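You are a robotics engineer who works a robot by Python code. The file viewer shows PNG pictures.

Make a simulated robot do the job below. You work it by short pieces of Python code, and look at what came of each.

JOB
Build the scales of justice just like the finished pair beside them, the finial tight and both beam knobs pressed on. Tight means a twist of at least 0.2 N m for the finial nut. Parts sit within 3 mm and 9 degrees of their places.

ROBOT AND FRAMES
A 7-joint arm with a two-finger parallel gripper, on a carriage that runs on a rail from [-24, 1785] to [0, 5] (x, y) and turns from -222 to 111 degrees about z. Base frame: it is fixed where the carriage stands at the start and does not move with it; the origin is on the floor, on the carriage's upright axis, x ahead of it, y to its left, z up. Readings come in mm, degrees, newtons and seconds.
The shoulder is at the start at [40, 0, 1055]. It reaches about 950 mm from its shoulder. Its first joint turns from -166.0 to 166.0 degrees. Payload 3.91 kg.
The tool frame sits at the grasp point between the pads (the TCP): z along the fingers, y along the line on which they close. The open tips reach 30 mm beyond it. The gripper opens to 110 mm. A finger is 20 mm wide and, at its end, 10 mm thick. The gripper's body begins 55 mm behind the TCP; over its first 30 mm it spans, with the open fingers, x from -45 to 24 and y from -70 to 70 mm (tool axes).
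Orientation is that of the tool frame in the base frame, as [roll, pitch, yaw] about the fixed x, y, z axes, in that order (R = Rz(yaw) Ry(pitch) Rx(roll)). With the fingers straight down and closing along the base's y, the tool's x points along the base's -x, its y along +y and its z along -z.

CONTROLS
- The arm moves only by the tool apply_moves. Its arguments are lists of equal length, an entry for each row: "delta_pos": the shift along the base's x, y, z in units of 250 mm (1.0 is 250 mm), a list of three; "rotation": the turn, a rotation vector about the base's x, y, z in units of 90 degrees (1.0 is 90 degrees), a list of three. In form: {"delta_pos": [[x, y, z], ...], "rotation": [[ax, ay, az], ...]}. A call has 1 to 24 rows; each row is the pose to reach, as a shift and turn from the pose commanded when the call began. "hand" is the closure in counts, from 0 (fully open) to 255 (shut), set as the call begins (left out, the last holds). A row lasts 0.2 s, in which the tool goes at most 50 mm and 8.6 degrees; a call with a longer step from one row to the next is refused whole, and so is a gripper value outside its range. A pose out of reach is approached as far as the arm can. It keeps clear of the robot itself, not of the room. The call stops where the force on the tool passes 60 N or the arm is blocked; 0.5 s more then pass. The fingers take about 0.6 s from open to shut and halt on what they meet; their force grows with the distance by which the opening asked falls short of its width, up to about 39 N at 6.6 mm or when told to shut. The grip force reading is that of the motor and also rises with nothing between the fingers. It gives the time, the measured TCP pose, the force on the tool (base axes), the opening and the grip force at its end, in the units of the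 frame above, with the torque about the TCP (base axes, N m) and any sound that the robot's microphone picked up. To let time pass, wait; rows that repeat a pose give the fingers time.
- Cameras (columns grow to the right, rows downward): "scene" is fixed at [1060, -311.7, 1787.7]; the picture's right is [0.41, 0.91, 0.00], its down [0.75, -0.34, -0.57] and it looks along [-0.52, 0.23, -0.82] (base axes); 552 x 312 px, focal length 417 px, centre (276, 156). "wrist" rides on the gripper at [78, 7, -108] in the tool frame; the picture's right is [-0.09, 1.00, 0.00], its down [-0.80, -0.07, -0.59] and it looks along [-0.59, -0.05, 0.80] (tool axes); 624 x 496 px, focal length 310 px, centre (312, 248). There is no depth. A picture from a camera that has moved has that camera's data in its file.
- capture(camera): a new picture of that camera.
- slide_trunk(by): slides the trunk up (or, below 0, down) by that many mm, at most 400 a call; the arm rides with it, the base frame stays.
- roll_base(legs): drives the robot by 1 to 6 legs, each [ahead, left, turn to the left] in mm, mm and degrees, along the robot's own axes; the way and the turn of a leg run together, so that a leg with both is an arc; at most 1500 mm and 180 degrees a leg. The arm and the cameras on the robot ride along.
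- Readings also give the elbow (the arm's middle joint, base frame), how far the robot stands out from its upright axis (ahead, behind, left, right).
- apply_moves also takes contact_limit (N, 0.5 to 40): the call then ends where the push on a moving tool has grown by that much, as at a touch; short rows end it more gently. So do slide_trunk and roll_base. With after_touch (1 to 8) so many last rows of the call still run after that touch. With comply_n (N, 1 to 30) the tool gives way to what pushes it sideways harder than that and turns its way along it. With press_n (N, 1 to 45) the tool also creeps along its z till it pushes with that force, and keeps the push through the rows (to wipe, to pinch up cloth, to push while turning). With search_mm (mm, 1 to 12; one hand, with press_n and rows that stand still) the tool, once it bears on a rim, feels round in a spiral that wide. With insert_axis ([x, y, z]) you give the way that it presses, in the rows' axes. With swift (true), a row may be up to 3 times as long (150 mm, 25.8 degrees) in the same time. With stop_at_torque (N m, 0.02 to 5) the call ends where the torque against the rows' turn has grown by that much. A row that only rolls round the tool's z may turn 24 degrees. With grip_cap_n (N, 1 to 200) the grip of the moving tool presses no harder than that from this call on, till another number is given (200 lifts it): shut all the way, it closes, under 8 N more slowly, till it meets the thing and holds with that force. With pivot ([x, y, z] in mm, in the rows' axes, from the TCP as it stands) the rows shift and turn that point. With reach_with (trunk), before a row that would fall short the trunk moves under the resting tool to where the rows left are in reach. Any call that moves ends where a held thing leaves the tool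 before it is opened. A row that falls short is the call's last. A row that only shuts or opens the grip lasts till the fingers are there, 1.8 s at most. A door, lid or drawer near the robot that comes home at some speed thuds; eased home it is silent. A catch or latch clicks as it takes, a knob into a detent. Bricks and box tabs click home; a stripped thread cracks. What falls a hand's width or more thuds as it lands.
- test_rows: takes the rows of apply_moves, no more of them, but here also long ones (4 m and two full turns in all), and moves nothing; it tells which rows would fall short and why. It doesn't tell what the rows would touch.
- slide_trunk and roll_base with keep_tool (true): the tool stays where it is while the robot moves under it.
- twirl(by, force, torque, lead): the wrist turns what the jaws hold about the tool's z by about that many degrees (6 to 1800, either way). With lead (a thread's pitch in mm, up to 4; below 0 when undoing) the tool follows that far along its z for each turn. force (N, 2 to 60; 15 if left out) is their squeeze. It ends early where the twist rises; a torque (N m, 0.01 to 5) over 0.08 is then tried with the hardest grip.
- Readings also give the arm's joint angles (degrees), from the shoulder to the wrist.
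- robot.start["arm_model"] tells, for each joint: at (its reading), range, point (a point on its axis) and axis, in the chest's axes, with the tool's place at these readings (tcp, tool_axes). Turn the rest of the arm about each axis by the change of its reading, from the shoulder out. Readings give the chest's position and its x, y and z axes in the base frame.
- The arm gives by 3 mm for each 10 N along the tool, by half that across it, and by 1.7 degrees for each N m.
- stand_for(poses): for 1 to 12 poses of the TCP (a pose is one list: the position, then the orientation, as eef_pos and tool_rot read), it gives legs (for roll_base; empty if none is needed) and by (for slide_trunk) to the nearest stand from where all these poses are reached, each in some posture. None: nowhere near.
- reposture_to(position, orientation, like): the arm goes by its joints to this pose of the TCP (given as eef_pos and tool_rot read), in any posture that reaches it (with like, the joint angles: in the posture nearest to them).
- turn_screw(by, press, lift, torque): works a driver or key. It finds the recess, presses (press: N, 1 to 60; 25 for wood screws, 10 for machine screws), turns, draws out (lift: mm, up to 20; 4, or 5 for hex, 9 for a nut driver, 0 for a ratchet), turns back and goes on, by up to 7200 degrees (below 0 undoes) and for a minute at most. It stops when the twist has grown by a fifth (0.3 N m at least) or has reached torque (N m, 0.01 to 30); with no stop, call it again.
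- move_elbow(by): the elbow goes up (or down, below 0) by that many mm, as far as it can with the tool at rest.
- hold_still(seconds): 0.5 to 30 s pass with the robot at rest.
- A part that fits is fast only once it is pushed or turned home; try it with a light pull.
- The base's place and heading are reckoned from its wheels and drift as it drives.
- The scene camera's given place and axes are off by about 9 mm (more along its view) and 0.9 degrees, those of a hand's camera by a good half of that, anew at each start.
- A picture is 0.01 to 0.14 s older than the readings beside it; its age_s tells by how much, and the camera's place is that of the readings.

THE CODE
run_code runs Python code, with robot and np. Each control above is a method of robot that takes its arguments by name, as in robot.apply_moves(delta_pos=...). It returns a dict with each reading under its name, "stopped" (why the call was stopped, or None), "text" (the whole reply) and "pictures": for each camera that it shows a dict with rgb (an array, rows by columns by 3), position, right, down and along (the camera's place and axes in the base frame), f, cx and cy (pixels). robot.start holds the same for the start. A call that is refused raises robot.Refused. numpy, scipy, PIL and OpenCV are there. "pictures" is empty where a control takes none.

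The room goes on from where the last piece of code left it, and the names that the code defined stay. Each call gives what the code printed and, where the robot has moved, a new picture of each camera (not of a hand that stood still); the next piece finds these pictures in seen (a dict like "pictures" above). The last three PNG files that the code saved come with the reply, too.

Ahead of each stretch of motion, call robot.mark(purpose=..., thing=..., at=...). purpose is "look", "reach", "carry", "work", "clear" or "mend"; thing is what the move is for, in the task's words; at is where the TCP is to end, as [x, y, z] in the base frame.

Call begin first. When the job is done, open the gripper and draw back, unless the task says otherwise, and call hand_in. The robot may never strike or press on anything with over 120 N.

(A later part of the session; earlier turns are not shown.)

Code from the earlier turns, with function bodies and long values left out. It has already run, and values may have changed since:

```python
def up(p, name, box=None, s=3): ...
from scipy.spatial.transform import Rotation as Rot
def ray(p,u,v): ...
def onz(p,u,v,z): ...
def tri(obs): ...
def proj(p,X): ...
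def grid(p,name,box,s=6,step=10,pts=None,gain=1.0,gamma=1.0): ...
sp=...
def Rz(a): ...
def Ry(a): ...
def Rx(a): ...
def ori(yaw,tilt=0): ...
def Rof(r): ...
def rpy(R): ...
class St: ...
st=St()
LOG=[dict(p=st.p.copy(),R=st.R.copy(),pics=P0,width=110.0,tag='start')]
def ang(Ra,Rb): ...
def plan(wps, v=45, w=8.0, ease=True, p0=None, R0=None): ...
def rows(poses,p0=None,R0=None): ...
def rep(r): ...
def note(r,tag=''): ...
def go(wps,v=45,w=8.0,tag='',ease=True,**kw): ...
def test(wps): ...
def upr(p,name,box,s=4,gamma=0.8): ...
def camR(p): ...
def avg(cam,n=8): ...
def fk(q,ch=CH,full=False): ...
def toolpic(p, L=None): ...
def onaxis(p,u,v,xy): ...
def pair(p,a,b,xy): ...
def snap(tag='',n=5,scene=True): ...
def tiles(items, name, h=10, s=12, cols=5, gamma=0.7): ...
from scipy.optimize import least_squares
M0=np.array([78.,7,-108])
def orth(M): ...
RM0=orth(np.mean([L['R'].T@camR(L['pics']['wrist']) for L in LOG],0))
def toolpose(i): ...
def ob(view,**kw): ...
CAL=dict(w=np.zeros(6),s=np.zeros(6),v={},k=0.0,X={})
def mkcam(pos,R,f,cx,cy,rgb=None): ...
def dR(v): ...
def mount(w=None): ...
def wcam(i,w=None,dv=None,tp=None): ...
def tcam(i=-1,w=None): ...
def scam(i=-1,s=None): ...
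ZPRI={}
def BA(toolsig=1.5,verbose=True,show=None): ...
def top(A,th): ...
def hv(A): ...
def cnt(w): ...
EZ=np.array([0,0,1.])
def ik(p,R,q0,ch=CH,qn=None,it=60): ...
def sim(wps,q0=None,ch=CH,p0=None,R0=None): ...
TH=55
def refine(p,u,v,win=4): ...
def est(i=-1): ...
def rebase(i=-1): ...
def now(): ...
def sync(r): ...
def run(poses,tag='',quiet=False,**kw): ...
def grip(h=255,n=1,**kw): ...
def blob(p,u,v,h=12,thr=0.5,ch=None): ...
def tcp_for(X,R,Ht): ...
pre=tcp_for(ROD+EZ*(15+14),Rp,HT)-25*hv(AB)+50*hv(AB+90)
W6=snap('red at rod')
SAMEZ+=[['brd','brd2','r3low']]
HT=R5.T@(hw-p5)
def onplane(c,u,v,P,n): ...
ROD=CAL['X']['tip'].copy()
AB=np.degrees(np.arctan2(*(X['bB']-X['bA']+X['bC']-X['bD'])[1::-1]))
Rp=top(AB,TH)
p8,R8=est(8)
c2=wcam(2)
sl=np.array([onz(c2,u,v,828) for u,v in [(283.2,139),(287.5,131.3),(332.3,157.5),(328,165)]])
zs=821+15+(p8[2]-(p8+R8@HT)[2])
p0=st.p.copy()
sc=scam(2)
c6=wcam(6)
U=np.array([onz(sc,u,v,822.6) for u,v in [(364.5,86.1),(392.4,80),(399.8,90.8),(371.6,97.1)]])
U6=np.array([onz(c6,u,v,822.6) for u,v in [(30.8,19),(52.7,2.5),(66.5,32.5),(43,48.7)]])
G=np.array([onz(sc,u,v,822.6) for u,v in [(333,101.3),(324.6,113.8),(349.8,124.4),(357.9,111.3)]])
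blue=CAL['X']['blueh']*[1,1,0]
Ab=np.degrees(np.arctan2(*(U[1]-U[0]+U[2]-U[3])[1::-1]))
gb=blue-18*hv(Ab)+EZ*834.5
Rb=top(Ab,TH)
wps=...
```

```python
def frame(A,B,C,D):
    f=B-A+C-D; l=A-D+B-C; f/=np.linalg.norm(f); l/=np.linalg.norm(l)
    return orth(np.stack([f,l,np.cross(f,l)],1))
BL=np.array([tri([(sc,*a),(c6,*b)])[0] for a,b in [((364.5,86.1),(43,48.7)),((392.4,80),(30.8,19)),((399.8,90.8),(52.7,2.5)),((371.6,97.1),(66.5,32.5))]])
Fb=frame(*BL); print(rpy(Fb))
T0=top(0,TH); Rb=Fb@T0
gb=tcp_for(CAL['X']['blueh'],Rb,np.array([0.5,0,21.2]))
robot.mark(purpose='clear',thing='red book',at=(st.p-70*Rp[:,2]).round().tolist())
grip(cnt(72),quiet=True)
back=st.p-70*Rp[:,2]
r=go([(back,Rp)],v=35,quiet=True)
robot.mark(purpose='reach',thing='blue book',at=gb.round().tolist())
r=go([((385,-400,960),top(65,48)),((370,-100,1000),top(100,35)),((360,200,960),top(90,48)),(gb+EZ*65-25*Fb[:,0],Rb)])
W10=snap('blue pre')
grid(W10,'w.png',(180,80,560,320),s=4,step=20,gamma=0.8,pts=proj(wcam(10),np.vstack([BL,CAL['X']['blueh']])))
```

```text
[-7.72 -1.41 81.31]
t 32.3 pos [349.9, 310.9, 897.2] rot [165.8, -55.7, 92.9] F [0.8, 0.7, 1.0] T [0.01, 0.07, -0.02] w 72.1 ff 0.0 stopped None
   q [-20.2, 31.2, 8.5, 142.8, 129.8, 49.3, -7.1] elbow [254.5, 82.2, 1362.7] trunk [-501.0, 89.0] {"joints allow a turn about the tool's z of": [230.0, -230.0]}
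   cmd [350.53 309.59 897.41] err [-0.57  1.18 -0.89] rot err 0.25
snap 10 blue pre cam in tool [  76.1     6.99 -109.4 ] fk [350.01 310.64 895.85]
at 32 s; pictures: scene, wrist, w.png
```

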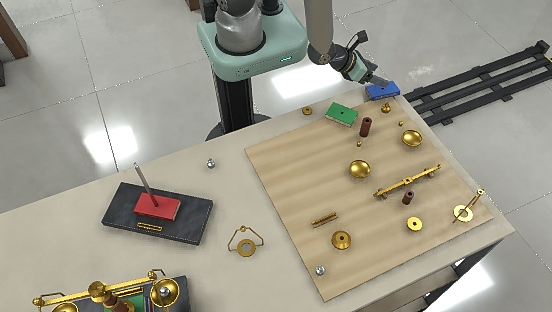

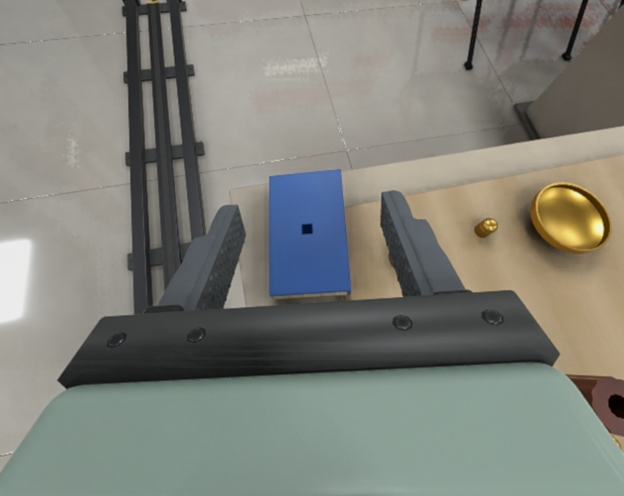

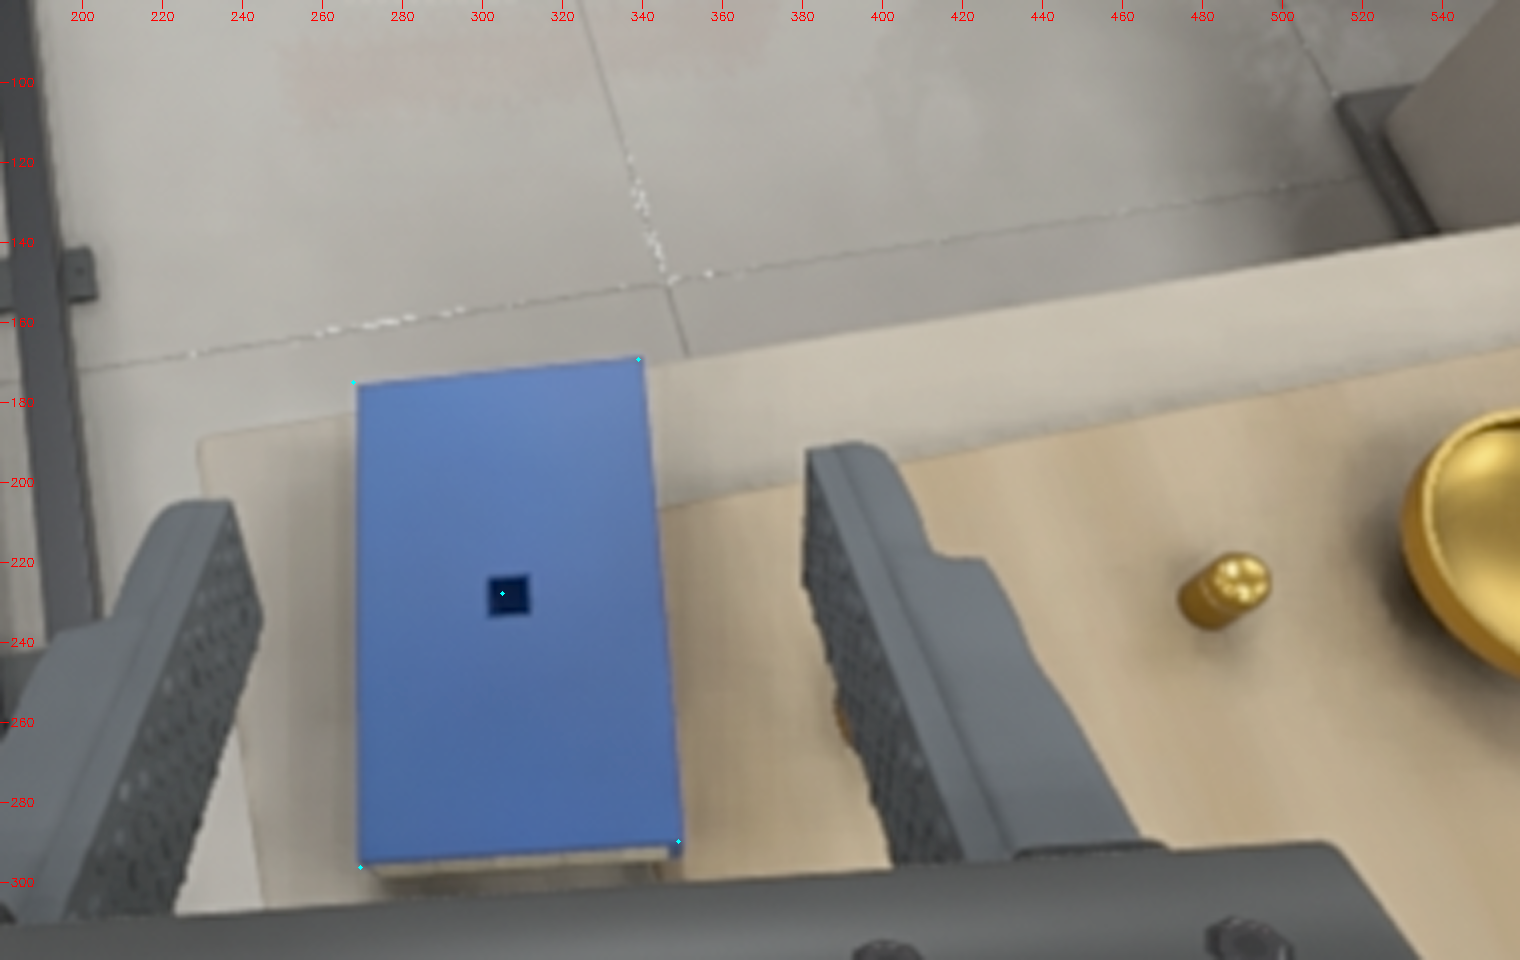

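```python
from scipy.ndimage import map_coordinates
def samp(p,uv):
    uv=np.asarray(uv); return np.stack([map_coordinates(p['rgb'][...,k].astype(float),[uv[...,1],uv[...,0]],order=1,mode='nearest') for k in range(3)],-1)
def edgepts(p,a,b,h=2.5,m=0.12,n=30):
    a=np.array(a,float);b=np.array(b,float); t=(b-a)/np.linalg.norm(b-a); nn=np.array([-t[1],t[0]])
    ss=np.arange(-h,h+.01,0.25); base=a+np.linspace(m,1-m,n)[:,None]*(b-a)
    I=samp(p,base[:,None,:]+ss[None,:,None]*nn)
    d=I[:,-2:].mean(1)-I[:,:2].mean(1); f=np.einsum('ijk,ik->ij',I-I[:,:2].mean(1)[:,None],d)/(d*d).sum(1)[:,None]
    out=[]
    for k in range(n):
        j=np.where((f[k,:-1]<0.5)&(f[k,1:]>=0.5))[0]
        if len(j) and np.linalg.norm(d[k])>12:
            j=j[np.argmin(abs(ss[j]))]; out.append(base[k]+nn*(ss[j]+0.25*(0.5-f[k,j])/(f[k,j+1]-f[k,j])))
    return np.array(out)
def fitline(P):
    w=np.ones(len(P))
    for _ in range(5):
        c=(P*w[:,None]).sum(0)/w.sum(); u,s,vt=np.linalg.svd((P-c)*np.sqrt(w)[:,None]); nn=vt[1]; e=(P-c)@nn; w=1/(1+(e/0.2)**2)
    return np.r_[nn,-nn@c]
def quad(p,cs,h=2.5):
    cs=np.array(cs,float)
    for _ in range(2):
        Ls=[fitline(edgepts(p,cs[i],cs[(i+1)%4],h)) for i in range(4)]
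        cs=np.array([(lambda x:x[:2]/x[2])(np.cross(Ls[i-1],Ls[i])) for i in range(4)])
    return cs
q10=quad(W10,[(269,295.7),(268.5,175.7),(340.3,168.3),(350.5,290)]); q6=quad(W6,[(43,49),(30.8,19),(52.7,2.5),(66,32.5)],2); print(q10,q6)
h10=blob(W10,307,228.5)[0]; print(h10)
for k,n in enumerate(['uA','uB','uC','uD']):
    ob(10,**{n:(*q10[k],0.3)}); ob(6,**{n:(*q6[k],0.35)})
ob('s',uA=(364.5,86.1),uB=(392.4,80),uC=(399.8,90.6),uD=(371.6,97.1)); ob(10,blueh=(*h10,0.25))
ZPRI['r3low']=(808,1.0)
BA(toolsig=2.5,show=['uA','uB','uC','uD','blueh','tip','r3low','redh','foot'])
X=CAL['X']; BL=np.array([X[n] for n in ['uA','uB','uC','uD']]); Fb=frame(*BL); print(rpy(Fb),[np.linalg.norm(BL[i]-BL[i-1]).round(1) for i in range(4)])
```

```text
[[268.93 295.6 ]
 [268.59 175.64]
 [340.41 168.5 ]
 [350.87 290.74]] [[42.96 50.26]
 [30.32 18.91]
 [52.35  2.3 ]
 [66.38 33.12]]
[306.73 228.62]
cost 34.0 n 177
wrist [ 5.1   2.35 -5.23  0.28  0.04  0.65] sd [0.45 0.37 0.47 0.06 0.06 0.06]
scene [ 5.09 -6.93  3.36 -0.45 -0.42  0.58] sd [3.7  2.91 2.72 0.13 0.2  0.11]
tool res [-1.44 -1.3  -2.17 -0.49  3.08 -1.48 -0.96 -0.92 -0.89 -0.36  2.14 -0.98  2.43  0.13]
0 [-0.01  0.09  0.01  0.    0.   -0.01] foot(-0.2,-1.0) r3(0.7,0.1) r3low(-0.7,-0.2) brd(0.8,0.5)
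1 [-0.13  0.15 -0.1   0.01  0.02  0.01] 
2 [ 0.03  0.17  0.25 -0.01 -0.01 -0.  ] foot(-0.6,-0.5) m1(-0.1,0.8)
3 [-0.04 -0.44  0.21 -0.    0.    0.02] gB(1.2,-0.1)
4 [ 0.32 -0.01 -0.13 -0.02 -0.    0.01] 
6 [-0.01 -0.08 -0.17 -0.02 -0.01 -0.02] brd(-1.3,-0.2)
10 [-0.16  0.11  0.01  0.    0.   -0.01] 
s  bC(-1.4,0.5)
uA [324.26 309.44 814.41] sd [0.54 0.63 0.95]
uB [339.22 402.09 818.7 ] sd [0.57 1.04 1.13]
uC [393.73 392.92 827.93] sd [0.58 0.93 1.01]
uD [379.12 300.12 823.42] sd [0.51 0.59 0.9 ]
blueh [359.1  350.77 822.5 ] sd [0.52 0.72 0.93]
tip [ 487.66 -403.72 1035.74] sd [0.69 0.41 1.06]
r3low [455.96 -65.7  807.63] sd [0.44 0.48 0.6 ]
redh [409.99 -28.76 824.05] sd [0.41 0.42 0.73]
foot [ 487.7  -403.69  821.53] sd [0.7  0.45 1.02]
[-9.35 -2.69 80.9 ] [np.float64(56.4), np.float64(93.9), np.float64(56.0), np.float64(94.1)]
at 32 s; pictures: none, as the robot has not moved
```

```python
Fb=Rot.from_euler('xyz',[-9.1,-2.0,80.9],degrees=True).as_matrix(); Rb=Fb@T0
rebase()
gb=X['blueh']+Fb@np.array([-18,0,13.3]); print(gb)
r=go([(gb+Fb[:,2]*28,Rb),(gb+Fb[:,2]*6,Rb)],v=28,hand=cnt(69),quiet=True)
r=run([(gb+Fb[:,2]*z,Rb) for z in (3,0.5)],contact_limit=4)
W11=snap('blue open',n=3,scene=False)
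print(blob(W11,309,224))
if not r['stopped']:
    r=grip(255)
    W12=snap('blue held')
    print(blob(W12,309,224))
```

```text
rebase by [-0.92  0.47 -0.98] [-0.05 -0.2   0.05]
[354.11 332.89 834.99]
t 34.4 pos [357.1, 333.4, 835.5] rot [163.5, -56.1, 94.3] F [0.0, -0.5, 0.2] T [0.01, -0.04, 0.0] w 69.4 ff 0.1 stopped None
   q [-24.4, 43.6, 7.5, 138.2, 138.3, 55.1, -16.6] elbow [301.2, 125.3, 1307.5] trunk [-501.0, 89.0] {"joints allow a turn about the tool's z of": [240.0, -230.0]}
   cmd [354.03 332.89 835.49] err [ 1.92  0.64 -0.16] rot err 0.19
snap 11 blue open cam in tool [  78.9     5.09 -109.4 ] fk [354.79 333.64 835.16]
(array([308.47, 223.95]), np.float64(14.411018498120884))
t 35.3 pos [357.2, 333.5, 835.6] rot [163.5, -55.9, 94.5] F [-0.1, 0.0, 0.1] T [0.03, -0.02, 0.04] w 55.2 ff 38.7 stopped None
   q [-24.4, 43.6, 7.5, 138.1, 138.4, 55.2, -16.7] elbow [301.2, 125.3, 1307.5] trunk [-501.0, 89.0] {'mean force': [-0.26, 0.12, 0.0], "joints allow a turn about the tool's z of": [240.0, -230.0]}
   cmd [354.03 332.89 835.49] err [2.52 0.93 0.16] rot err 0.15
snap 12 blue held cam in tool [  78.44    5.   -109.67] fk [355.89 334.12 835.7 ]
(array([310.3, 223.5]), np.float64(14.50832357619077))
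at 35 s; pictures: scene, wrist
```

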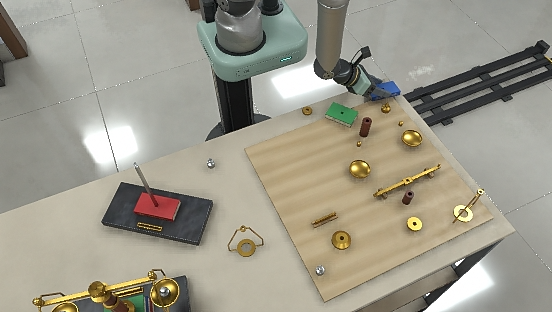

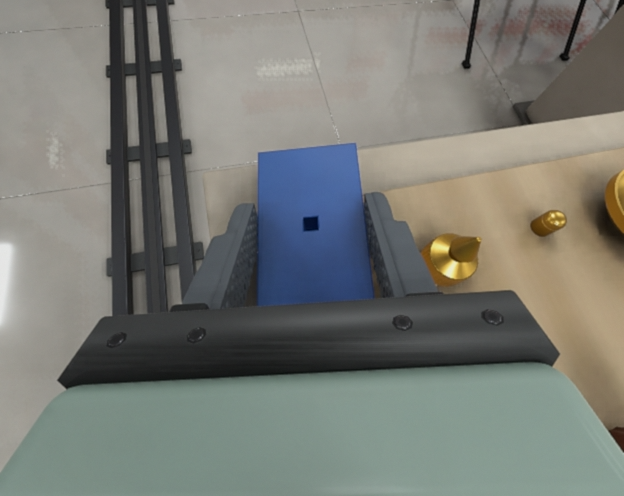

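```python
def bookfit(i,L,Wd,cL,cR,hole):
    p=LOG[i]['pics']['wrist']; tc=tcam(i)
    EL=edgepts(p,cL,(cL[0]-0.5,200),m=0.08); ER=edgepts(p,cR,(cR[0]+(190-cR[1])*0.11,190),m=0.08); EF=edgepts(p,cL,cR,m=0.06)
    lf,ll,lr=fitline(EF),fitline(EL),fitline(ER)
    a=np.cross(lf,ll);a=a[:2]/a[2]; b=np.cross(lf,lr); b=b[:2]/b[2]
    def mdl(x):
        F=T0.T@Ry(x[3])@Rz(x[4]); H=x[:3]
        return H,F
    def dl(P,A,B):
        t=(B-A)/np.linalg.norm(B-A); return (P-A)@np.array([-t[1],t[0]])
    def res(x):
        H,F=mdl(x); Cn=proj(tc,H+np.array([[L/2,Wd/2,0],[L/2,-Wd/2,0],[0,-Wd/2,0],[0,Wd/2,0]])@F.T)
        return np.r_[dl(EF,Cn[0],Cn[1])*.3,dl(EL,Cn[0],Cn[3])*.3,dl(ER,Cn[1],Cn[2])*.3,(proj(tc,H)-hole)*3,x[4]*2]
    s=least_squares(res,[0,0,21,0,0],loss='soft_l1',f_scale=0.2)
    print(i,'corners',a,b,'H,pitch,yaw',s.x,'rms %.2f'%np.sqrt(np.mean(s.fun**2))); return s.x
bookfit(5,104,56,(256.7,141.8),(355.7,132.2),(309.82,222.22))
bookfit(7,104,56,(256.7,141.8),(355.7,132.2),(309.8,222.5))
xb=bookfit(12,94,56,(258,153),(356,143),(310.3,223.5))
p12,R12=est(12); print('via world',R12.T@(onplane(wcam(12),310.3,223.5,X['blueh'],Fb[:,2])-p12))
for i in (0,1,2,3,4,6,10):
    L=LOG[i]; w=L['pics']['wrist']; Rc=orth(camR(w))@RM0.T; pc=w['position']-Rc@M0; e=est(i)[0]
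    print(i,'eef',L['p']-e,'cam',pc-e,'fk',fk(L['q'],L['ch'])[0]-e)
print('check 11', proj(wcam(11),X['blueh']), 'obs 308.47 223.95')
```

```text
5 corners [256.69 141.59] [355.55 131.94] H,pitch,yaw [ 0.51 -0.36 20.86 -0.01 -0.22] rms 0.06
7 corners [256.7 141.7] [355.61 131.95] H,pitch,yaw [ 0.27 -0.39 20.98 -0.3  -0.28] rms 0.08
12 corners [257.41 152.08] [355.53 142.11] H,pitch,yaw [-1.96 -0.39 23.56 -0.03 -0.01] rms 0.03
via world [-1.32 -0.33 22.54]
0 eef [-0.81  0.73 -0.77] cam [ 0.62 -1.06  1.46] fk [ 0.23  0.07 -0.74]
1 eef [ 0.13  0.24 -0.56] cam [-0.28 -0.72  0.31] fk [0.53 0.02 0.55]
2 eef [-0.15  0.31 -0.39] cam [-0.05 -0.23  0.29] fk [ 0.11 -0.6  -0.66]
3 eef [-0.67  0.29 -0.3 ] cam [ 0.92  0.37 -0.59] fk [-0.13  0.66  0.26]
4 eef [-0.58  0.49 -0.31] cam [-0.73 -0.39  0.44] fk [ 0.36 -0.07  0.27]
6 eef [-0.14 -0.08 -0.01] cam [-0.57 -0.67  0.75] fk [ 0.75  0.99 -0.21]
10 eef [0.29 0.84 0.77] cam [-0.21 -1.74 -0.21] fk [ 0.4   0.58 -0.58]
check 11 [308.09 224.36] obs 308.47 223.95
at 35 s; pictures: none, as the robot has not moved
```

```python
HT=np.array([-1.6,-0.35,23.0]); ROD=np.array([487.85,-403.5,1035.5])
rebase()
over=tcp_for(ROD+EZ*(15+5),Rp,HT)
robot.mark(purpose='carry',thing='blue book',at=tcp_for([ROD[0],ROD[1],852],Rp,HT).round().tolist())
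wps=[(st.p+EZ*55,Rb),((385,200,985),top(90,TH)),((420,-150,1075),top(80,TH)),(over+EZ*16+np.array([-15,40,0]),Rp),(over+EZ*9,Rp),(over,Rp)]
test(wps)
r=go(wps)
W13=snap('blue over')
p,R=est(); print('hole-rod',p+R@HT-ROD, blob(W13,310,223))
```

```text
rebase by [2.01 0.68 0.51] [ 0.08 -0.11  0.1 ]
every row is in reach
t 40.1 pos [476.0, -417.4, 1069.8] rot [-179.3, -55.2, 52.6] F [0.7, 0.3, -0.1] T [-0.02, 0.01, 0.03] w 55.2 ff 39.5 stopped None
   q [46.3, 48.3, -23.3, 66.3, 63.3, 102.0, 53.8] elbow [240.3, -231.8, 1281.6] trunk [-501.0, 89.0] {"joints allow a turn about the tool's z of": [120.0, -240.0]}
   cmd [ 477.53 -418.16 1070.  ] err [-1.64  0.5  -0.57] rot err 0.73
snap 13 blue over cam in tool [  77.56    7.31 -109.27] fk [ 475.79 -417.91 1069.07]
hole-rod [-1.83  0.11 19.68] (array([310.23, 223.14]), np.float64(14.339032269954426))
at 40 s; pictures: scene, wrist
```

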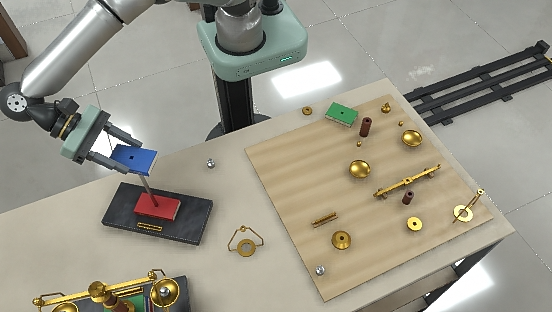

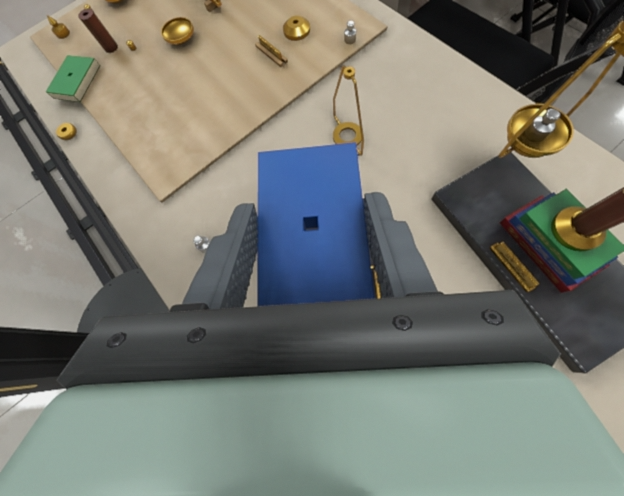

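```python
rebase()
p0=over+np.array([-0.3,0.3,0])
r=run([(p0-EZ*z,Rp) for z in (0.5,2,4,6,9,12,14,16,18,21,25,30)],contact_limit=3.5)
W14=snap('blue on')
p,R=est(); print('hole-rod',p+R@HT-ROD)
tiles([(W14,310.3,223.5,'hole')],'a.png',h=20,s=14,cols=1)
```

```text
rebase by [-1.89  0.11 -0.36] [ 0.34  0.26 -0.49]
t 42.8 pos [477.6, -417.9, 1054.4] rot [179.7, -54.7, 54.1] F [0.3, -1.0, -0.6] T [-0.03, -0.05, 0.01] w 55.2 ff 39.2 stopped stopped in row 11: the force on the tool changed by as much as was asked; the commanded pose now lies on the row's line, as far along as the tool got
   q [46.2, 49.2, -23.0, 67.0, 63.0, 100.6, 51.9] elbow [242.9, -234.8, 1278.1] trunk [-501.0, 89.0] {"joints allow a turn about the tool's z of": [120.0, -230.0], 'stopped in row 11': "the force on the tool changed by as much as was asked; the commanded pose now lies on the row's line, as far along as the tool got"}
   cmd [ 477.5  -417.99 1053.81] err [0. 0. 0.] rot err 0.07
snap 14 blue on cam in tool [  77.39    6.31 -108.36] fk [ 477.41 -418.09 1053.22]
hole-rod [-0.39  0.03  3.78]
at 43 s; pictures: scene, wrist, a.png
```

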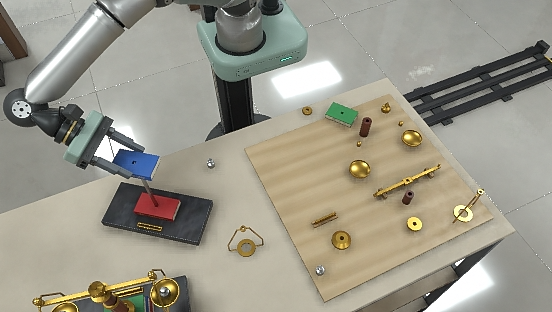

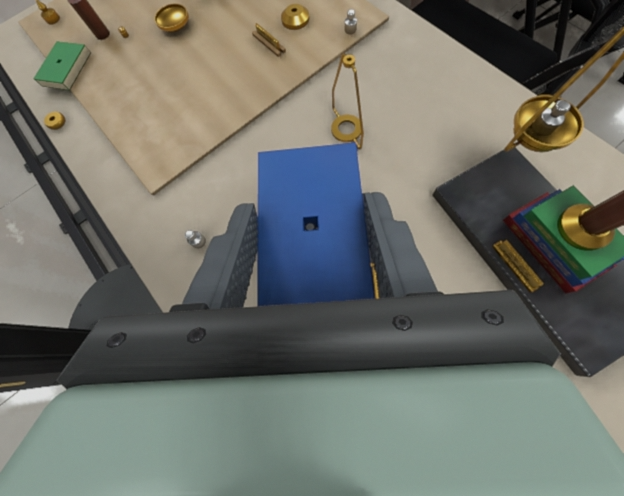

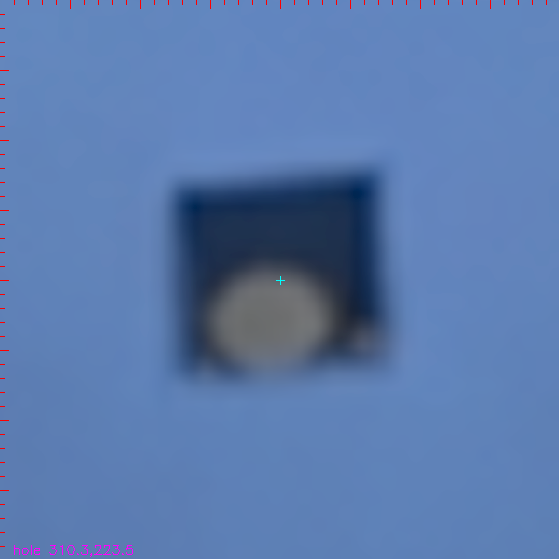

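```python
def studoff(i,hole,stud,depth=4.1):
    c=wcam(i); p,R=est(i); zt=(p+R@HT)[2]
    d=onz(c,*stud,zt-depth)-onz(c,*hole,zt); d[2]=0
    print('offset fwd %.2f left %.2f'%(d@hv(AB),d@hv(AB+90))); return d
d=studoff(14,(310.3,223.2),(309.6,226.5))
rebase()
p0=st.p+d
r=run([(p0+EZ*0.7,Rp)]+[(p0-EZ*z,Rp) for z in (0,1,2,3,5,8,12,16)],contact_limit=4)
W15=snap('blue on2')
p,R=est(); print('hole-rod',p+R@HT-ROD)
tiles([(W15,310.3,223.5,'hole')],'a.png',h=20,s=14,cols=1)
```

```text
offset fwd -0.13 left 0.73
rebase by [-0.33 -0.06  0.08] [-0.02  0.03  0.04]
t 44.4 pos [476.8, -417.7, 1054.2] rot [179.7, -55.1, 54.0] F [0.4, 0.3, 0.2] T [0.0, 0.02, -0.01] w 55.2 ff 39.1 stopped stopped in row 6: the force on the tool changed by as much as was asked; the commanded pose now lies on the row's line, as far along as the tool got
   q [46.4, 49.3, -22.8, 67.0, 63.1, 100.9, 51.8] elbow [244.6, -234.8, 1278.0] trunk [-501.0, 89.0] {"joints allow a turn about the tool's z of": [120.0, -230.0], 'stopped in row 6': "the force on the tool changed by as much as was asked; the commanded pose now lies on the row's line, as far along as the tool got"}
   cmd [ 476.76 -417.75 1053.6 ] err [0. 0. 0.] rot err 0.06
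snap 15 blue on2 cam in tool [  77.31    7.56 -109.19] fk [ 476.72 -417.8  1053.  ]
hole-rod [-0.94  0.07  3.89]
at 44 s; pictures: scene, wrist, a.png
```

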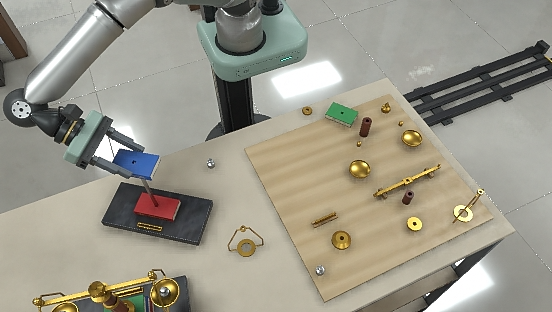

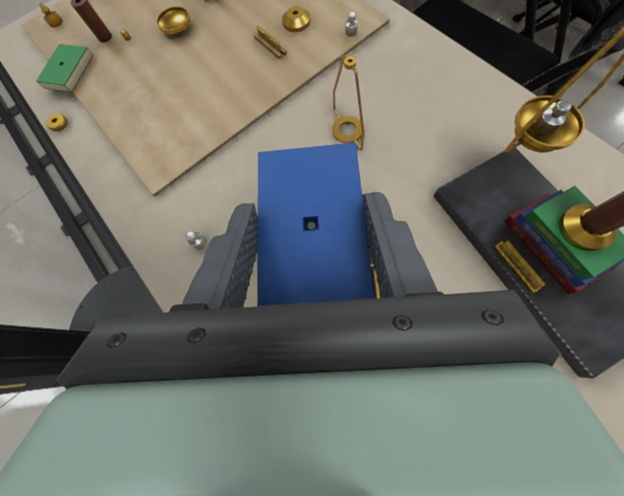

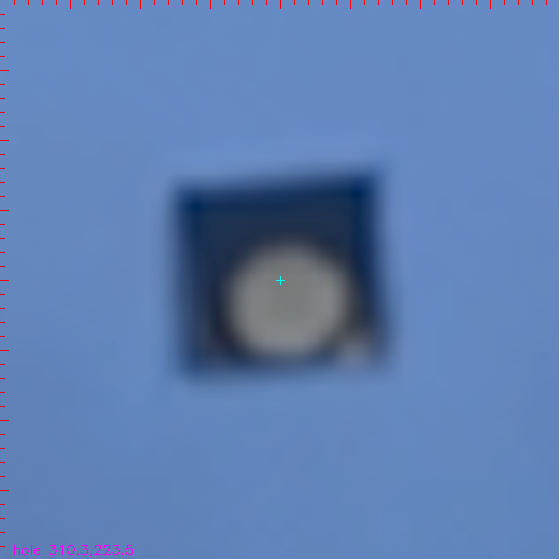

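```python
d=studoff(15,(310.3,223.2),(310.9,224.95))
p0=st.p+d
r=run([(p0+EZ*0.7,Rp)]+[(p0-EZ*z,Rp) for z in (0,0.7,1.5,3,5,8,12,16)],contact_limit=4)
W16=snap('blue on3')
p,R=est(); print('hole-rod',p+R@HT-ROD)
tiles([(W16,310.3,223.5,'hole')],'a.png',h=20,s=14,cols=1)
```

```text
offset fwd 0.73 left -0.00
t 46.1 pos [477.6, -416.5, 1053.7] rot [179.7, -55.1, 54.0] F [0.4, -0.4, 0.0] T [0.01, -0.01, 0.0] w 55.2 ff 38.9 stopped stopped in row 6: the force on the tool changed by as much as was asked; the commanded pose now lies on the row's line, as far along as the tool got
   q [46.3, 49.1, -22.7, 67.3, 63.1, 100.7, 51.8] elbow [245.4, -234.6, 1278.3] trunk [-501.0, 89.0] {"joints allow a turn about the tool's z of": [120.0, -230.0], 'stopped in row 6': "the force on the tool changed by as much as was asked; the commanded pose now lies on the row's line, as far along as the tool got"}
   cmd [ 477.51 -416.47 1053.56] err [0. 0. 0.] rot err 0.04
snap 16 blue on3 cam in tool [  76.61    6.68 -109.5 ] fk [ 477.42 -416.45 1053.43]
hole-rod [-0.46  1.19  3.54]
at 46 s; pictures: scene, wrist, a.png
```

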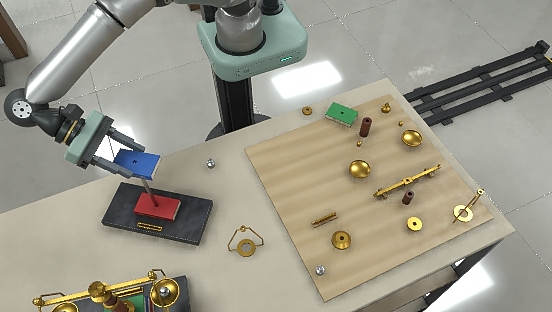

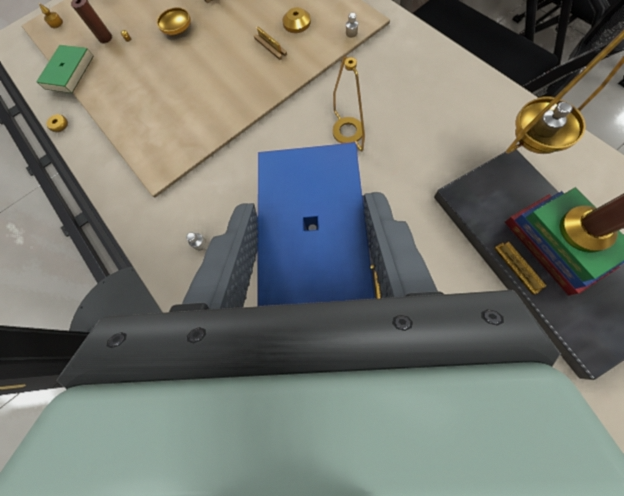

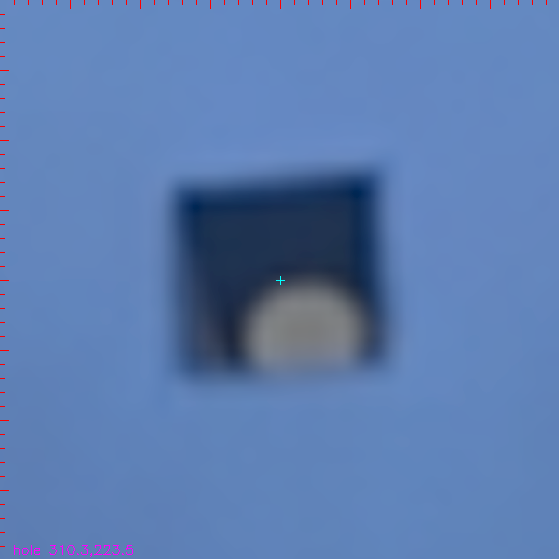

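```python
r=run([(st.p.copy(),st.R.copy())]*2,press_n=5,search_mm=1.5,insert_axis=[0,0,-1])
print(r['text'])
W17=snap('blue on4')
p,R=est(); print('hole-rod',p+R@HT-ROD)
tiles([(W17,310.3,223.5,'hole')],'a.png',h=20,s=14,cols=1)
```

```text
t 62.2 pos [478.0, -418.5, 990.5] rot [179.9, -54.9, 55.0] F [-0.9, -0.1, -0.5] T [0.01, 0.02, -0.01] w 55.2 ff 38.7 stopped None
   q [47.2, 53.7, -20.8, 68.6, 62.0, 97.0, 46.6] elbow [251.8, -249.2, 1256.1] trunk [-501.0, 89.0] {'mean force': [-0.4, -0.5, 2.09], "joints allow a turn about the tool's z of": [130.0, -230.0], 'the tool went since the first touch': [-0.2, -1.1, -63.0]}
   cmd [ 477.38 -418.43  990.53] err [0. 0. 0.] rot err 0.07
t: 62.2
eef_pos: [478.0, -418.5, 990.5]
tool_rot: [179.9, -54.9, 55.0]
contact_force: [-0.9, -0.1, -0.5]
mean force: [-0.4, -0.5, 2.09]
wrist_torque: [0.01, 0.02, -0.01]
width: 55.2
finger_force: 38.7
joint angles: [47.2, 53.7, -20.8, 68.6, 62.0, 97.0, 46.6]
elbow: [251.8, -249.2, 1256.1]
joints allow a turn about the tool's z of: [130.0, -230.0]
the tool went since the first touch: [-0.2, -1.1, -63.0]
trunk travel left (down, up): [-501.0, 89.0]
robot x, y, heading: [1.9, -1.1, -0.0]
stands out: [526.0, 209.0, 1996.0, 612.0]
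chest position: [-0.5, 0.5, 1055.8]
chest axes: [[1.0, 0.0, -0.0001], [0.0, 1.0, 0.0001], [0.0001, -0.0001, 1.0]]
snap 17 blue on4 cam in tool [  77.94    5.9  -109.27] fk [ 476.77 -418.36  990.56]
hole-rod [ -0.8   -0.26 -59.33]
at 62 s; pictures: scene, wrist, a.png
```

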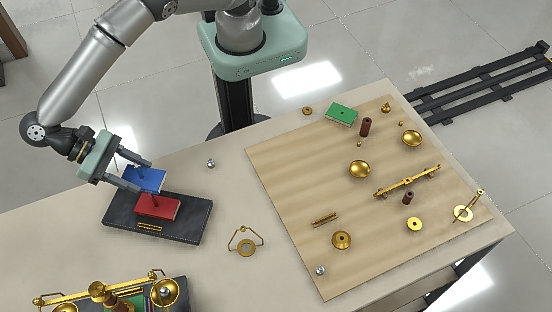

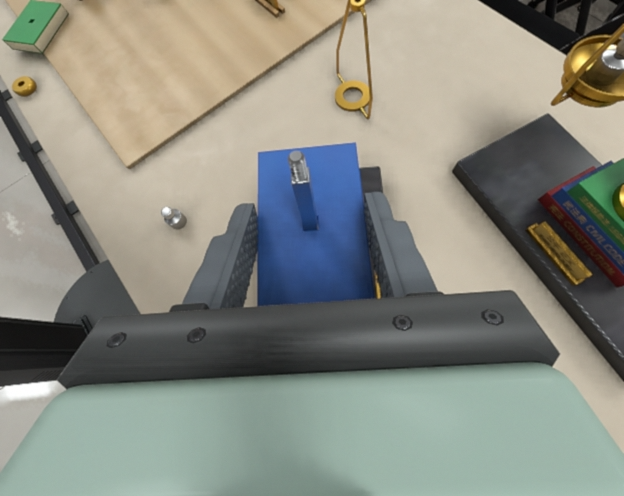

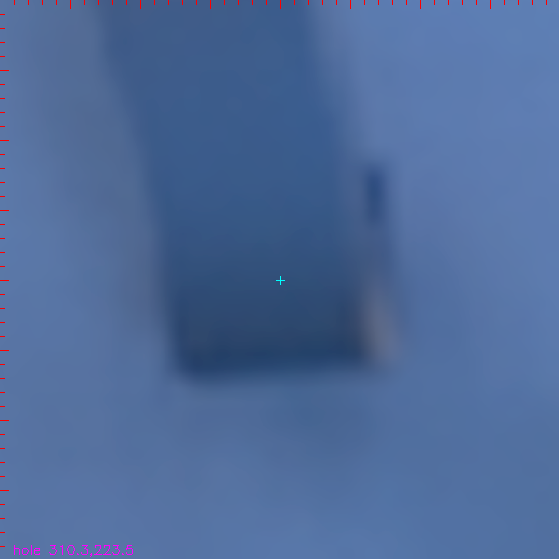

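```python
p0=st.p.copy(); rebase(); p0=tcp_for(ROD+[-0.3,-0.1,0],Rp,HT); zs=851.8+(p0[2]-ROD[2]); print(zs)
Rq=top(AB+0.3,TH)
r=go([(np.r_[p0[:2],zs+7],Rq)],v=14,quiet=True)
r=run([(np.r_[p0[:2],zs+z],Rq) for z in (4,2,0.5,-1,-2.5,-4)],contact_limit=4)
W18=snap('blue down')
green=X['greenh']; Ag=37.0
Rg=top(Ag,TH); gg=green-18*hv(Ag)+EZ*12
Rp2=top(AB+180,TH); over2=tcp_for(ROD+EZ*20,Rp2,np.array([0.4,-0.35,21.5]))
wps=[(st.p-70*Rp[:,2],Rp),((385,-400,960),top(65,48)),((380,-100,990),top(70,35)),(gg+EZ*65-15*hv(Ag),Rg),(gg,Rg),(gg+EZ*90,Rg),((430,0,1040),top(110,TH)),((450,-200,1080),top(180,TH)),(over2,Rp2),(over2-EZ*190,Rp2)]
sim(wps);test(wps)
```

```text
rebase by [-0.34 -0.15  0.19] [0.01 0.02 0.01]
866.3029013069363
t 65.9 pos [477.6, -417.9, 868.7] rot [-180.0, -55.3, 54.0] F [0.2, 0.2, 0.0] T [0.04, -0.04, 0.02] w 55.2 ff 39.3 stopped stopped in row 5: the force on the tool changed by as much as was asked; the commanded pose now lies on the row's line, as far along as the tool got
   q [48.8, 64.3, -18.0, 68.8, 63.8, 89.7, 39.1] elbow [269.8, -274.1, 1192.3] trunk [-501.0, 89.0] {"joints allow a turn about the tool's z of": [130.0, -270.0], 'stopped in row 5': "the force on the tool changed by as much as was asked; the commanded pose now lies on the row's line, as far along as the tool got"}
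   cmd [ 477.11 -417.9   868.04] err [0. 0. 0.] rot err 0.08
snap 18 blue down cam in tool [  76.46    7.01 -110.2 ] fk [ 476.62 -417.89  867.37]
[ 443. -464.  908.] q [ 57.  63. -13.  62.  57.  94.  43.] err 0.0 elbow [ 229. -301. 1195.] wrist [ 344. -600. 1026.]
[ 385. -400.  960.] q [ 56.  47. -10.  82.  42.  90.  35.] err 0.0 elbow [ 204. -254. 1289.] wrist [ 321. -538. 1097.]
[ 380. -100.  990.] q [ 37.  12.   2. 130.  41.  56.  46.] err 0.0 elbow [ 134.  -68. 1419.] wrist [ 340. -211. 1158.]
[370. 166. 900.] q [ 14.  26.  29. 147. 150.  30.  -0.] err 58.1 elbow [ 235.  -28. 1383.] wrist [ 316.   67. 1043.]
[382. 176. 835.] q [ 14.  48.  29. 147. 164.  53. -26.] err 36.2 elbow [ 341.  -54. 1285.] wrist [293.  72. 949.]
[382. 176. 925.] q [ 14.  21.  33. 147. 155.  27.   0.] err 47.9 elbow [ 203.  -20. 1400.] wrist [ 311.   82. 1070.]
[ 430.    0. 1040.] q [ 23.  25.   5. 110.  38.  87.  34.] err 0.0 elbow [ 219.  -73. 1385.] wrist [ 488. -158. 1158.]
[ 450. -200. 1080.] q [ 14.  40.  -8.  77. -15. 115. -23.] err 0.0 elbow [ 304.  -71. 1323.] wrist [ 618. -200. 1198.]
[ 498. -389. 1068.] q [ 24.  41.  -1.  77. -53.  83. -61.] err 0.0 elbow [ 293. -111. 1320.] wrist [ 597. -253. 1185.]
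[ 498. -389.  878.] q [ 24.  57.  -1.  80. -56.  72. -45.] err 0.0 elbow [ 350. -137. 1232.] wrist [ 597. -253.  995.]
would fall short: row 4, 5, 6, 7, 8 (row 4: joint 4 at its end (1 is at the shoulder); short by 170.0 mm and 23.0 degrees; another posture of the arm reaches the last pose; with reach_with the robot looks for a place from which the rows are in reach)
at 66 s; pictures: scene, wrist
```

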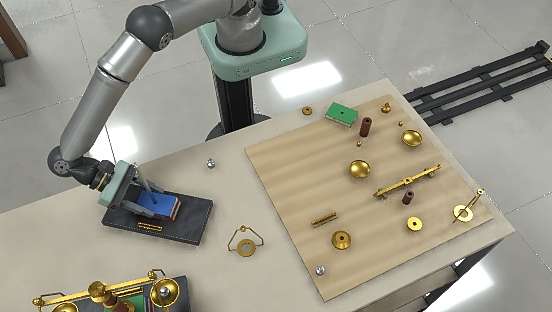

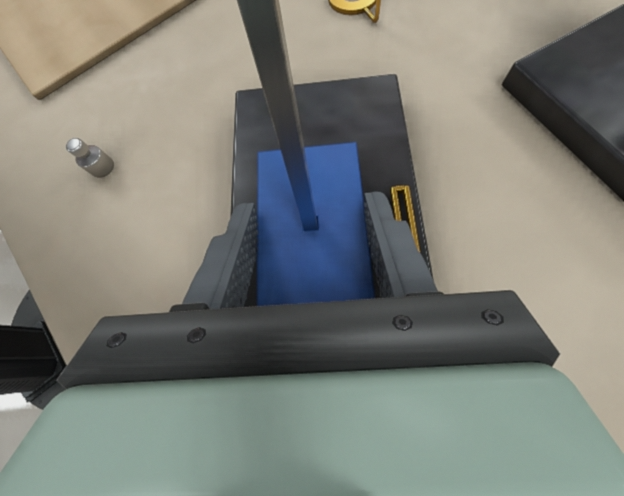

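```python
Ag=127.0
Rg=top(Ag,TH); gg=green-18*hv(Ag)+EZ*11
Rp2=top(AB-90,TH); over2=tcp_for(ROD+EZ*20,Rp2,np.array([0.4,-0.35,21.5]))
wps=[(st.p-70*Rp[:,2],Rp),((385,-400,960),top(65,48)),((400,-100,990),top(100,45)),(gg+EZ*65-25*hv(Ag),Rg),(gg,Rg),(gg+EZ*90,Rg),((450,-50,1040),top(70,TH)),((460,-250,1085),top(10,TH)),(over2,Rp2),(over2-EZ*90,Rp2),(over2-EZ*186,Rp2),(over2-EZ*186-70*Rp2[:,2],Rp2)]
sim(wps);r=test(wps)
```

```text
[ 443. -464.  908.] q [ 57.  63. -13.  62.  57.  94.  43.] err 0.0 elbow [ 229. -301. 1195.] wrist [ 344. -600. 1026.]
[ 385. -400.  960.] q [ 56.  47. -10.  82.  42.  90.  35.] err 0.0 elbow [ 204. -254. 1289.] wrist [ 321. -538. 1097.]
[ 400. -100.  990.] q [ 35.  25.   3. 115.  32.  76.  30.] err 0.0 elbow [ 200. -109. 1385.] wrist [ 425. -243. 1135.]
[423. 152. 899.] q [  5.  42.   8. 110.  40.  70.  28.] err 0.0 elbow [ 321.  -17. 1314.] wrist [ 524.   18. 1017.]
[408. 172. 834.] q [  1.  49.   7. 111.  44.  64.  22.] err 0.0 elbow [ 352.   -1. 1276.] wrist [509.  38. 952.]
[408. 172. 924.] q [ -1.  37.   5. 113.  44.  72.  28.] err 0.0 elbow [ 300.    7. 1336.] wrist [ 509.   38. 1042.]
[ 450.  -50. 1040.] q [ 25.  17.  -6. 123.  60.  72.  42.] err 0.0 elbow [ 172.  -66. 1408.] wrist [ 393. -208. 1158.]
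[ 460. -250. 1085.] q [ 42.   8.  -6. 126.  82.  45.  60.] err 0.0 elbow [ 107.  -65. 1426.] wrist [ 295. -279. 1203.]
[ 473. -393. 1068.] q [ 32.  16. -14. 120. 134.  14.  43.] err 0.0 elbow [ 152.  -81. 1412.] wrist [ 338. -294. 1185.]
[ 473. -393.  978.] q [ 30.  26. -17. 123. 153.  27.  25.] err 0.0 elbow [ 209. -111. 1380.] wrist [ 338. -294. 1095.]
[ 473. -393.  882.] q [ 33.  40. -13. 123. 162.  39.  17.] err 0.0 elbow [ 262. -155. 1325.] wrist [ 338. -294.  999.]
[ 427. -359.  922.] q [ 37.  29. -10. 134. 163.  39.  12.] err 0.0 elbow [ 211. -135. 1369.] wrist [ 292. -260. 1039.]
every row is in reach
at 66 s; pictures: scene, wrist
```

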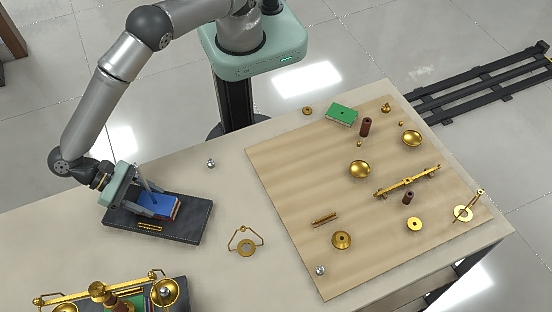

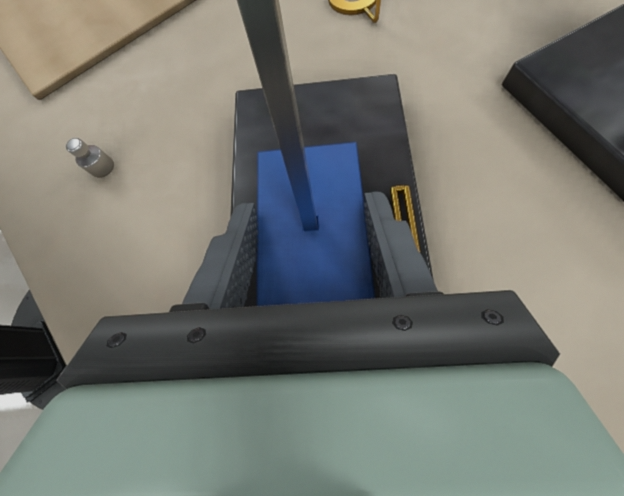

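```python
robot.mark(purpose='clear',thing='blue book',at=(st.p-70*Rp[:,2]).round().tolist())
grip(cnt(72),quiet=True)
r=go([(st.p-70*Rp[:,2],Rp)],v=35,quiet=True)
robot.mark(purpose='reach',thing='green book',at=gg.round().tolist())
r=go([((385,-400,965),top(65,50)),((400,-100,985),top(100,50)),(gg+EZ*65-25*hv(Ag),Rg)],hand=cnt(96))
W19=snap('green pre')
grid(W19,'w.png',(150,60,620,320),s=3,step=20,gamma=0.8,pts=proj(wcam(19),np.vstack([G,X['greenh']])))
print(proj(wcam(19),G))
```

```text
t 71.3 pos [422.9, 153.1, 899.7] rot [179.7, -55.0, 127.0] F [-0.4, 0.2, 0.6] T [0.03, -0.02, 0.01] w 96.6 ff 0.0 stopped None
   q [0.2, 41.6, 3.0, 110.2, 43.3, 72.3, 25.1] elbow [319.8, 0.8, 1313.4] trunk [-501.0, 89.0] {"joints allow a turn about the tool's z of": [160.0, -290.0]}
   cmd [422.69 152.02 899.22] err [-0.41  0.79  0.63] rot err 0.30
snap 19 green pre cam in tool [  77.72    5.47 -109.34] fk [421.66 152.51 900.  ]
[[259.25 196.06]
 [258.34 268.5 ]
 [375.15 259.87]
 [366.87 185.81]]
at 71 s; pictures: scene, wrist, w.png
```

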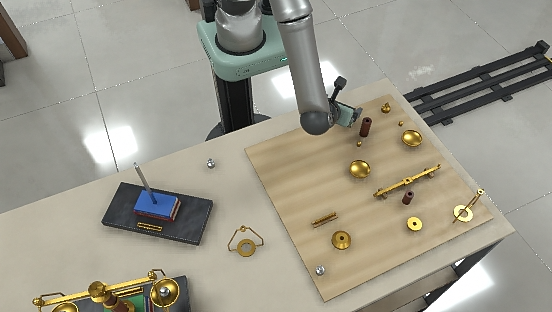

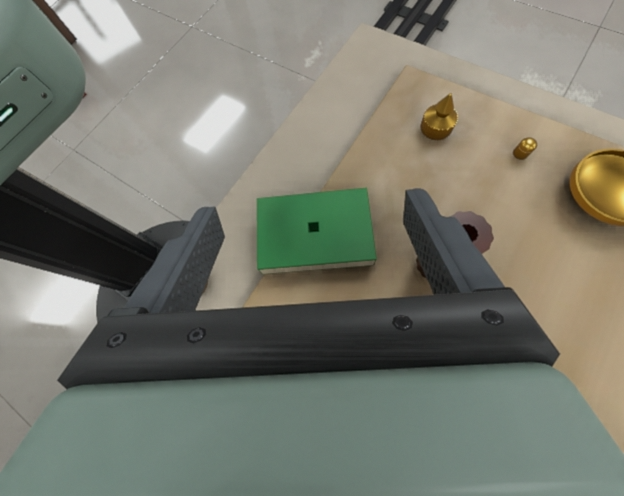

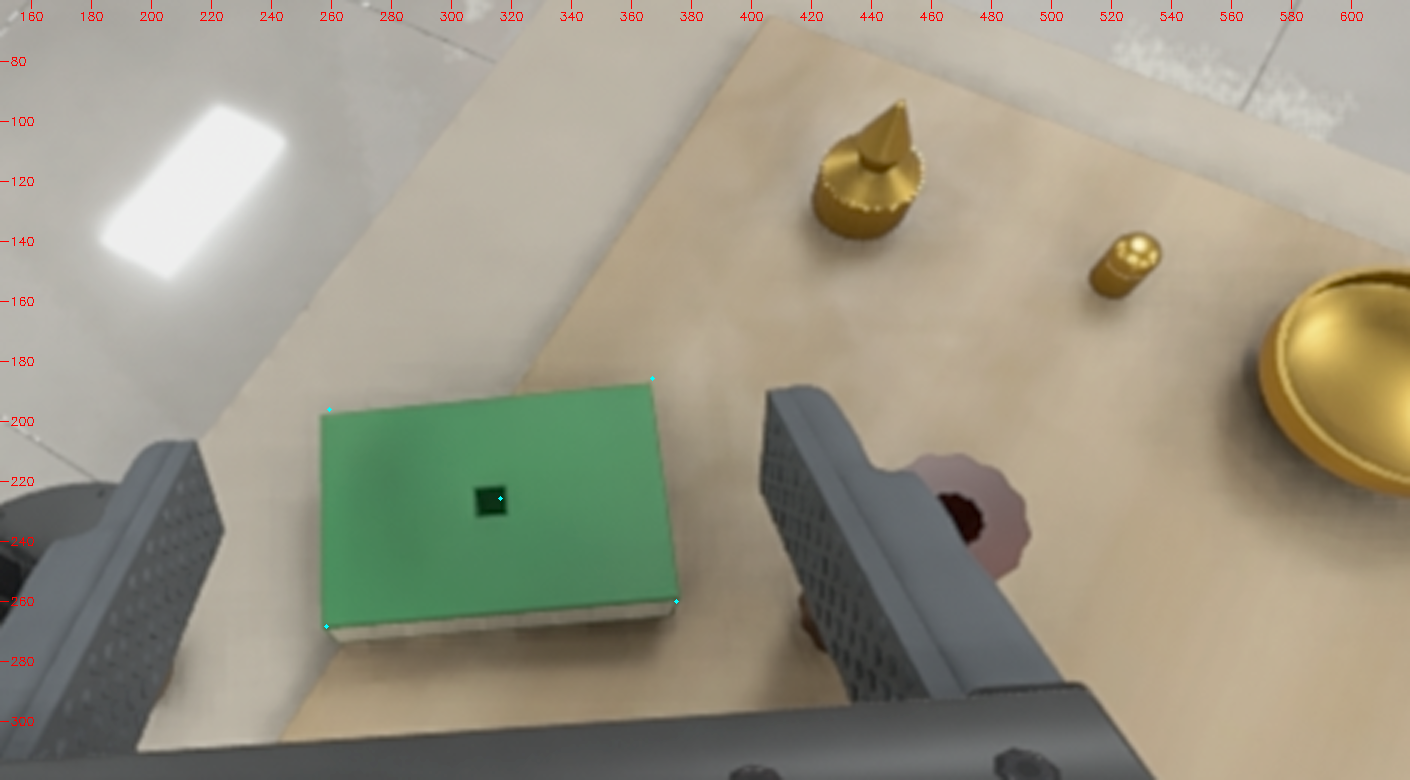

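```python
q19=quad(W19,[(256.5,198),(256.8,268.5),(375.7,258.7),(366.5,187.3)]); h19=blob(W19,313,226.5)[0]; print(q19,h19)
q6g=quad(W6,[(77.2,77),(105.3,80.7),(124,45),(97,41.7)],2); print(q6g)
ob(19,gA=(*q19[0],0.3),gB=(*q19[1],0.3),gC=(*q19[2],0.3),gD=(*q19[3],0.3),greenh=(*h19,0.25),fintip=(450.3,92.7,0.5),brd4=(405.3,64,0.7))
ob(6,gA=(*q6g[0],0.35),gB=(*q6g[1],0.4),gC=(*q6g[2],0.4),gD=(*q6g[3],0.35),fintip=(77.3,2,0.7))
ob('s',gC=(349.8,124.4),gD=(357.9,111.3))
ob(12,fintip=(480.5,237.5,0.7))
SAMEZ[3]=['greenh','gA','gB','gC','gD','redh']; SAMEZ[5].append('brd4'); print(SAMEZ)
BA(toolsig=2.5,show=['gA','gB','gC','gD','greenh','fintip','tip','r3low','foot'])
X=CAL['X']; G=np.array([X[n] for n in ('gB','gA','gD','gC')]); Fg=frame(*G); print(rpy(Fg),[np.linalg.norm(G[i]-G[i-1]).round(1) for i in range(4)])
```

```text
[[256.29 197.7 ]
 [256.42 269.66]
 [376.49 259.8 ]
 [366.65 186.89]] [313.14 226.66]
[[ 76.88  76.5 ]
 [105.88  80.79]
 [125.46  44.58]
 [ 97.19  41.59]]
[['bA', 'bB', 'bC', 'bD', 'foot', 'm0', 'm1', 'm2', 'm3'], ['redh', 'r0', 'r1', 'r2', 'r3'], ['g0', 'g1'], ['greenh', 'gA', 'gB', 'gC', 'gD', 'redh'], ['gBlow', 'r3low'], ['brd', 'brd2', 'r3low', 'brd4']]
cost 46.7 n 199
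wrist [ 4.87  2.43 -5.08  0.28  0.06  0.64] sd [0.43 0.36 0.43 0.05 0.06 0.06]
scene [ 4.63 -6.83  3.13 -0.44 -0.43  0.6 ] sd [3.66 2.87 2.67 0.13 0.2  0.11]
tool res [-1.51 -1.43 -2.24 -0.56  2.7  -1.63 -1.07 -1.06 -0.99 -0.43  1.8  -1.12  2.11  0.05]
0 [ 0.04  0.07  0.05  0.   -0.   -0.01] foot(-0.2,-1.0) r3(0.8,0.0) brd(0.9,0.7)
1 [-0.16  0.21 -0.13  0.01  0.02  0.01] 
2 [-0.    0.14  0.28 -0.01 -0.01 -0.  ] foot(-0.6,-0.5) m1(-0.1,0.8)
3 [-0.23 -0.7   0.2  -0.01  0.01  0.04] gB(1.1,-0.0) gBlow(-0.6,0.5)
4 [ 0.16 -0.28  0.02 -0.02 -0.    0.01] brd(-0.8,0.2)
6 [-0.06 -0.02 -0.09 -0.01 -0.01 -0.01] brd(-1.4,-0.4) gB(-0.9,0.1)
10 [-0.29 -0.   -0.03  0.    0.01 -0.01] 
12 [-0.26 -0.18 -0.25  0.    0.   -0.  ] 
19 [ 1.16  0.82 -0.1   0.01 -0.01 -0.02] 
s  bC(-1.3,0.5) gC(0.8,0.1)
gA [346.86 181.96 824.25] sd [0.5  0.57 0.6 ]
gB [380.92 136.64 824.06] sd [0.42 0.51 0.58]
gC [447.88 187.47 824.16] sd [0.44 0.59 0.6 ]
gD [413.27 232.89 824.19] sd [0.47 0.65 0.6 ]
greenh [396.97 185.   824.18] sd [0.43 0.55 0.59]
fintip [430.3  320.56 844.81] sd [0.53 0.66 0.84]
tip [ 487.67 -403.67 1035.74] sd [0.69 0.41 1.05]
r3low [455.84 -65.79 808.16] sd [0.43 0.48 0.58]
foot [ 487.71 -403.64  821.58] sd [0.7  0.45 0.99]
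[ -0.01  -0.11 127.23] [np.float64(84.1), np.float64(56.7), np.float64(83.7), np.float64(57.1)]
at 71 s; pictures: none, as the robot has not moved
```

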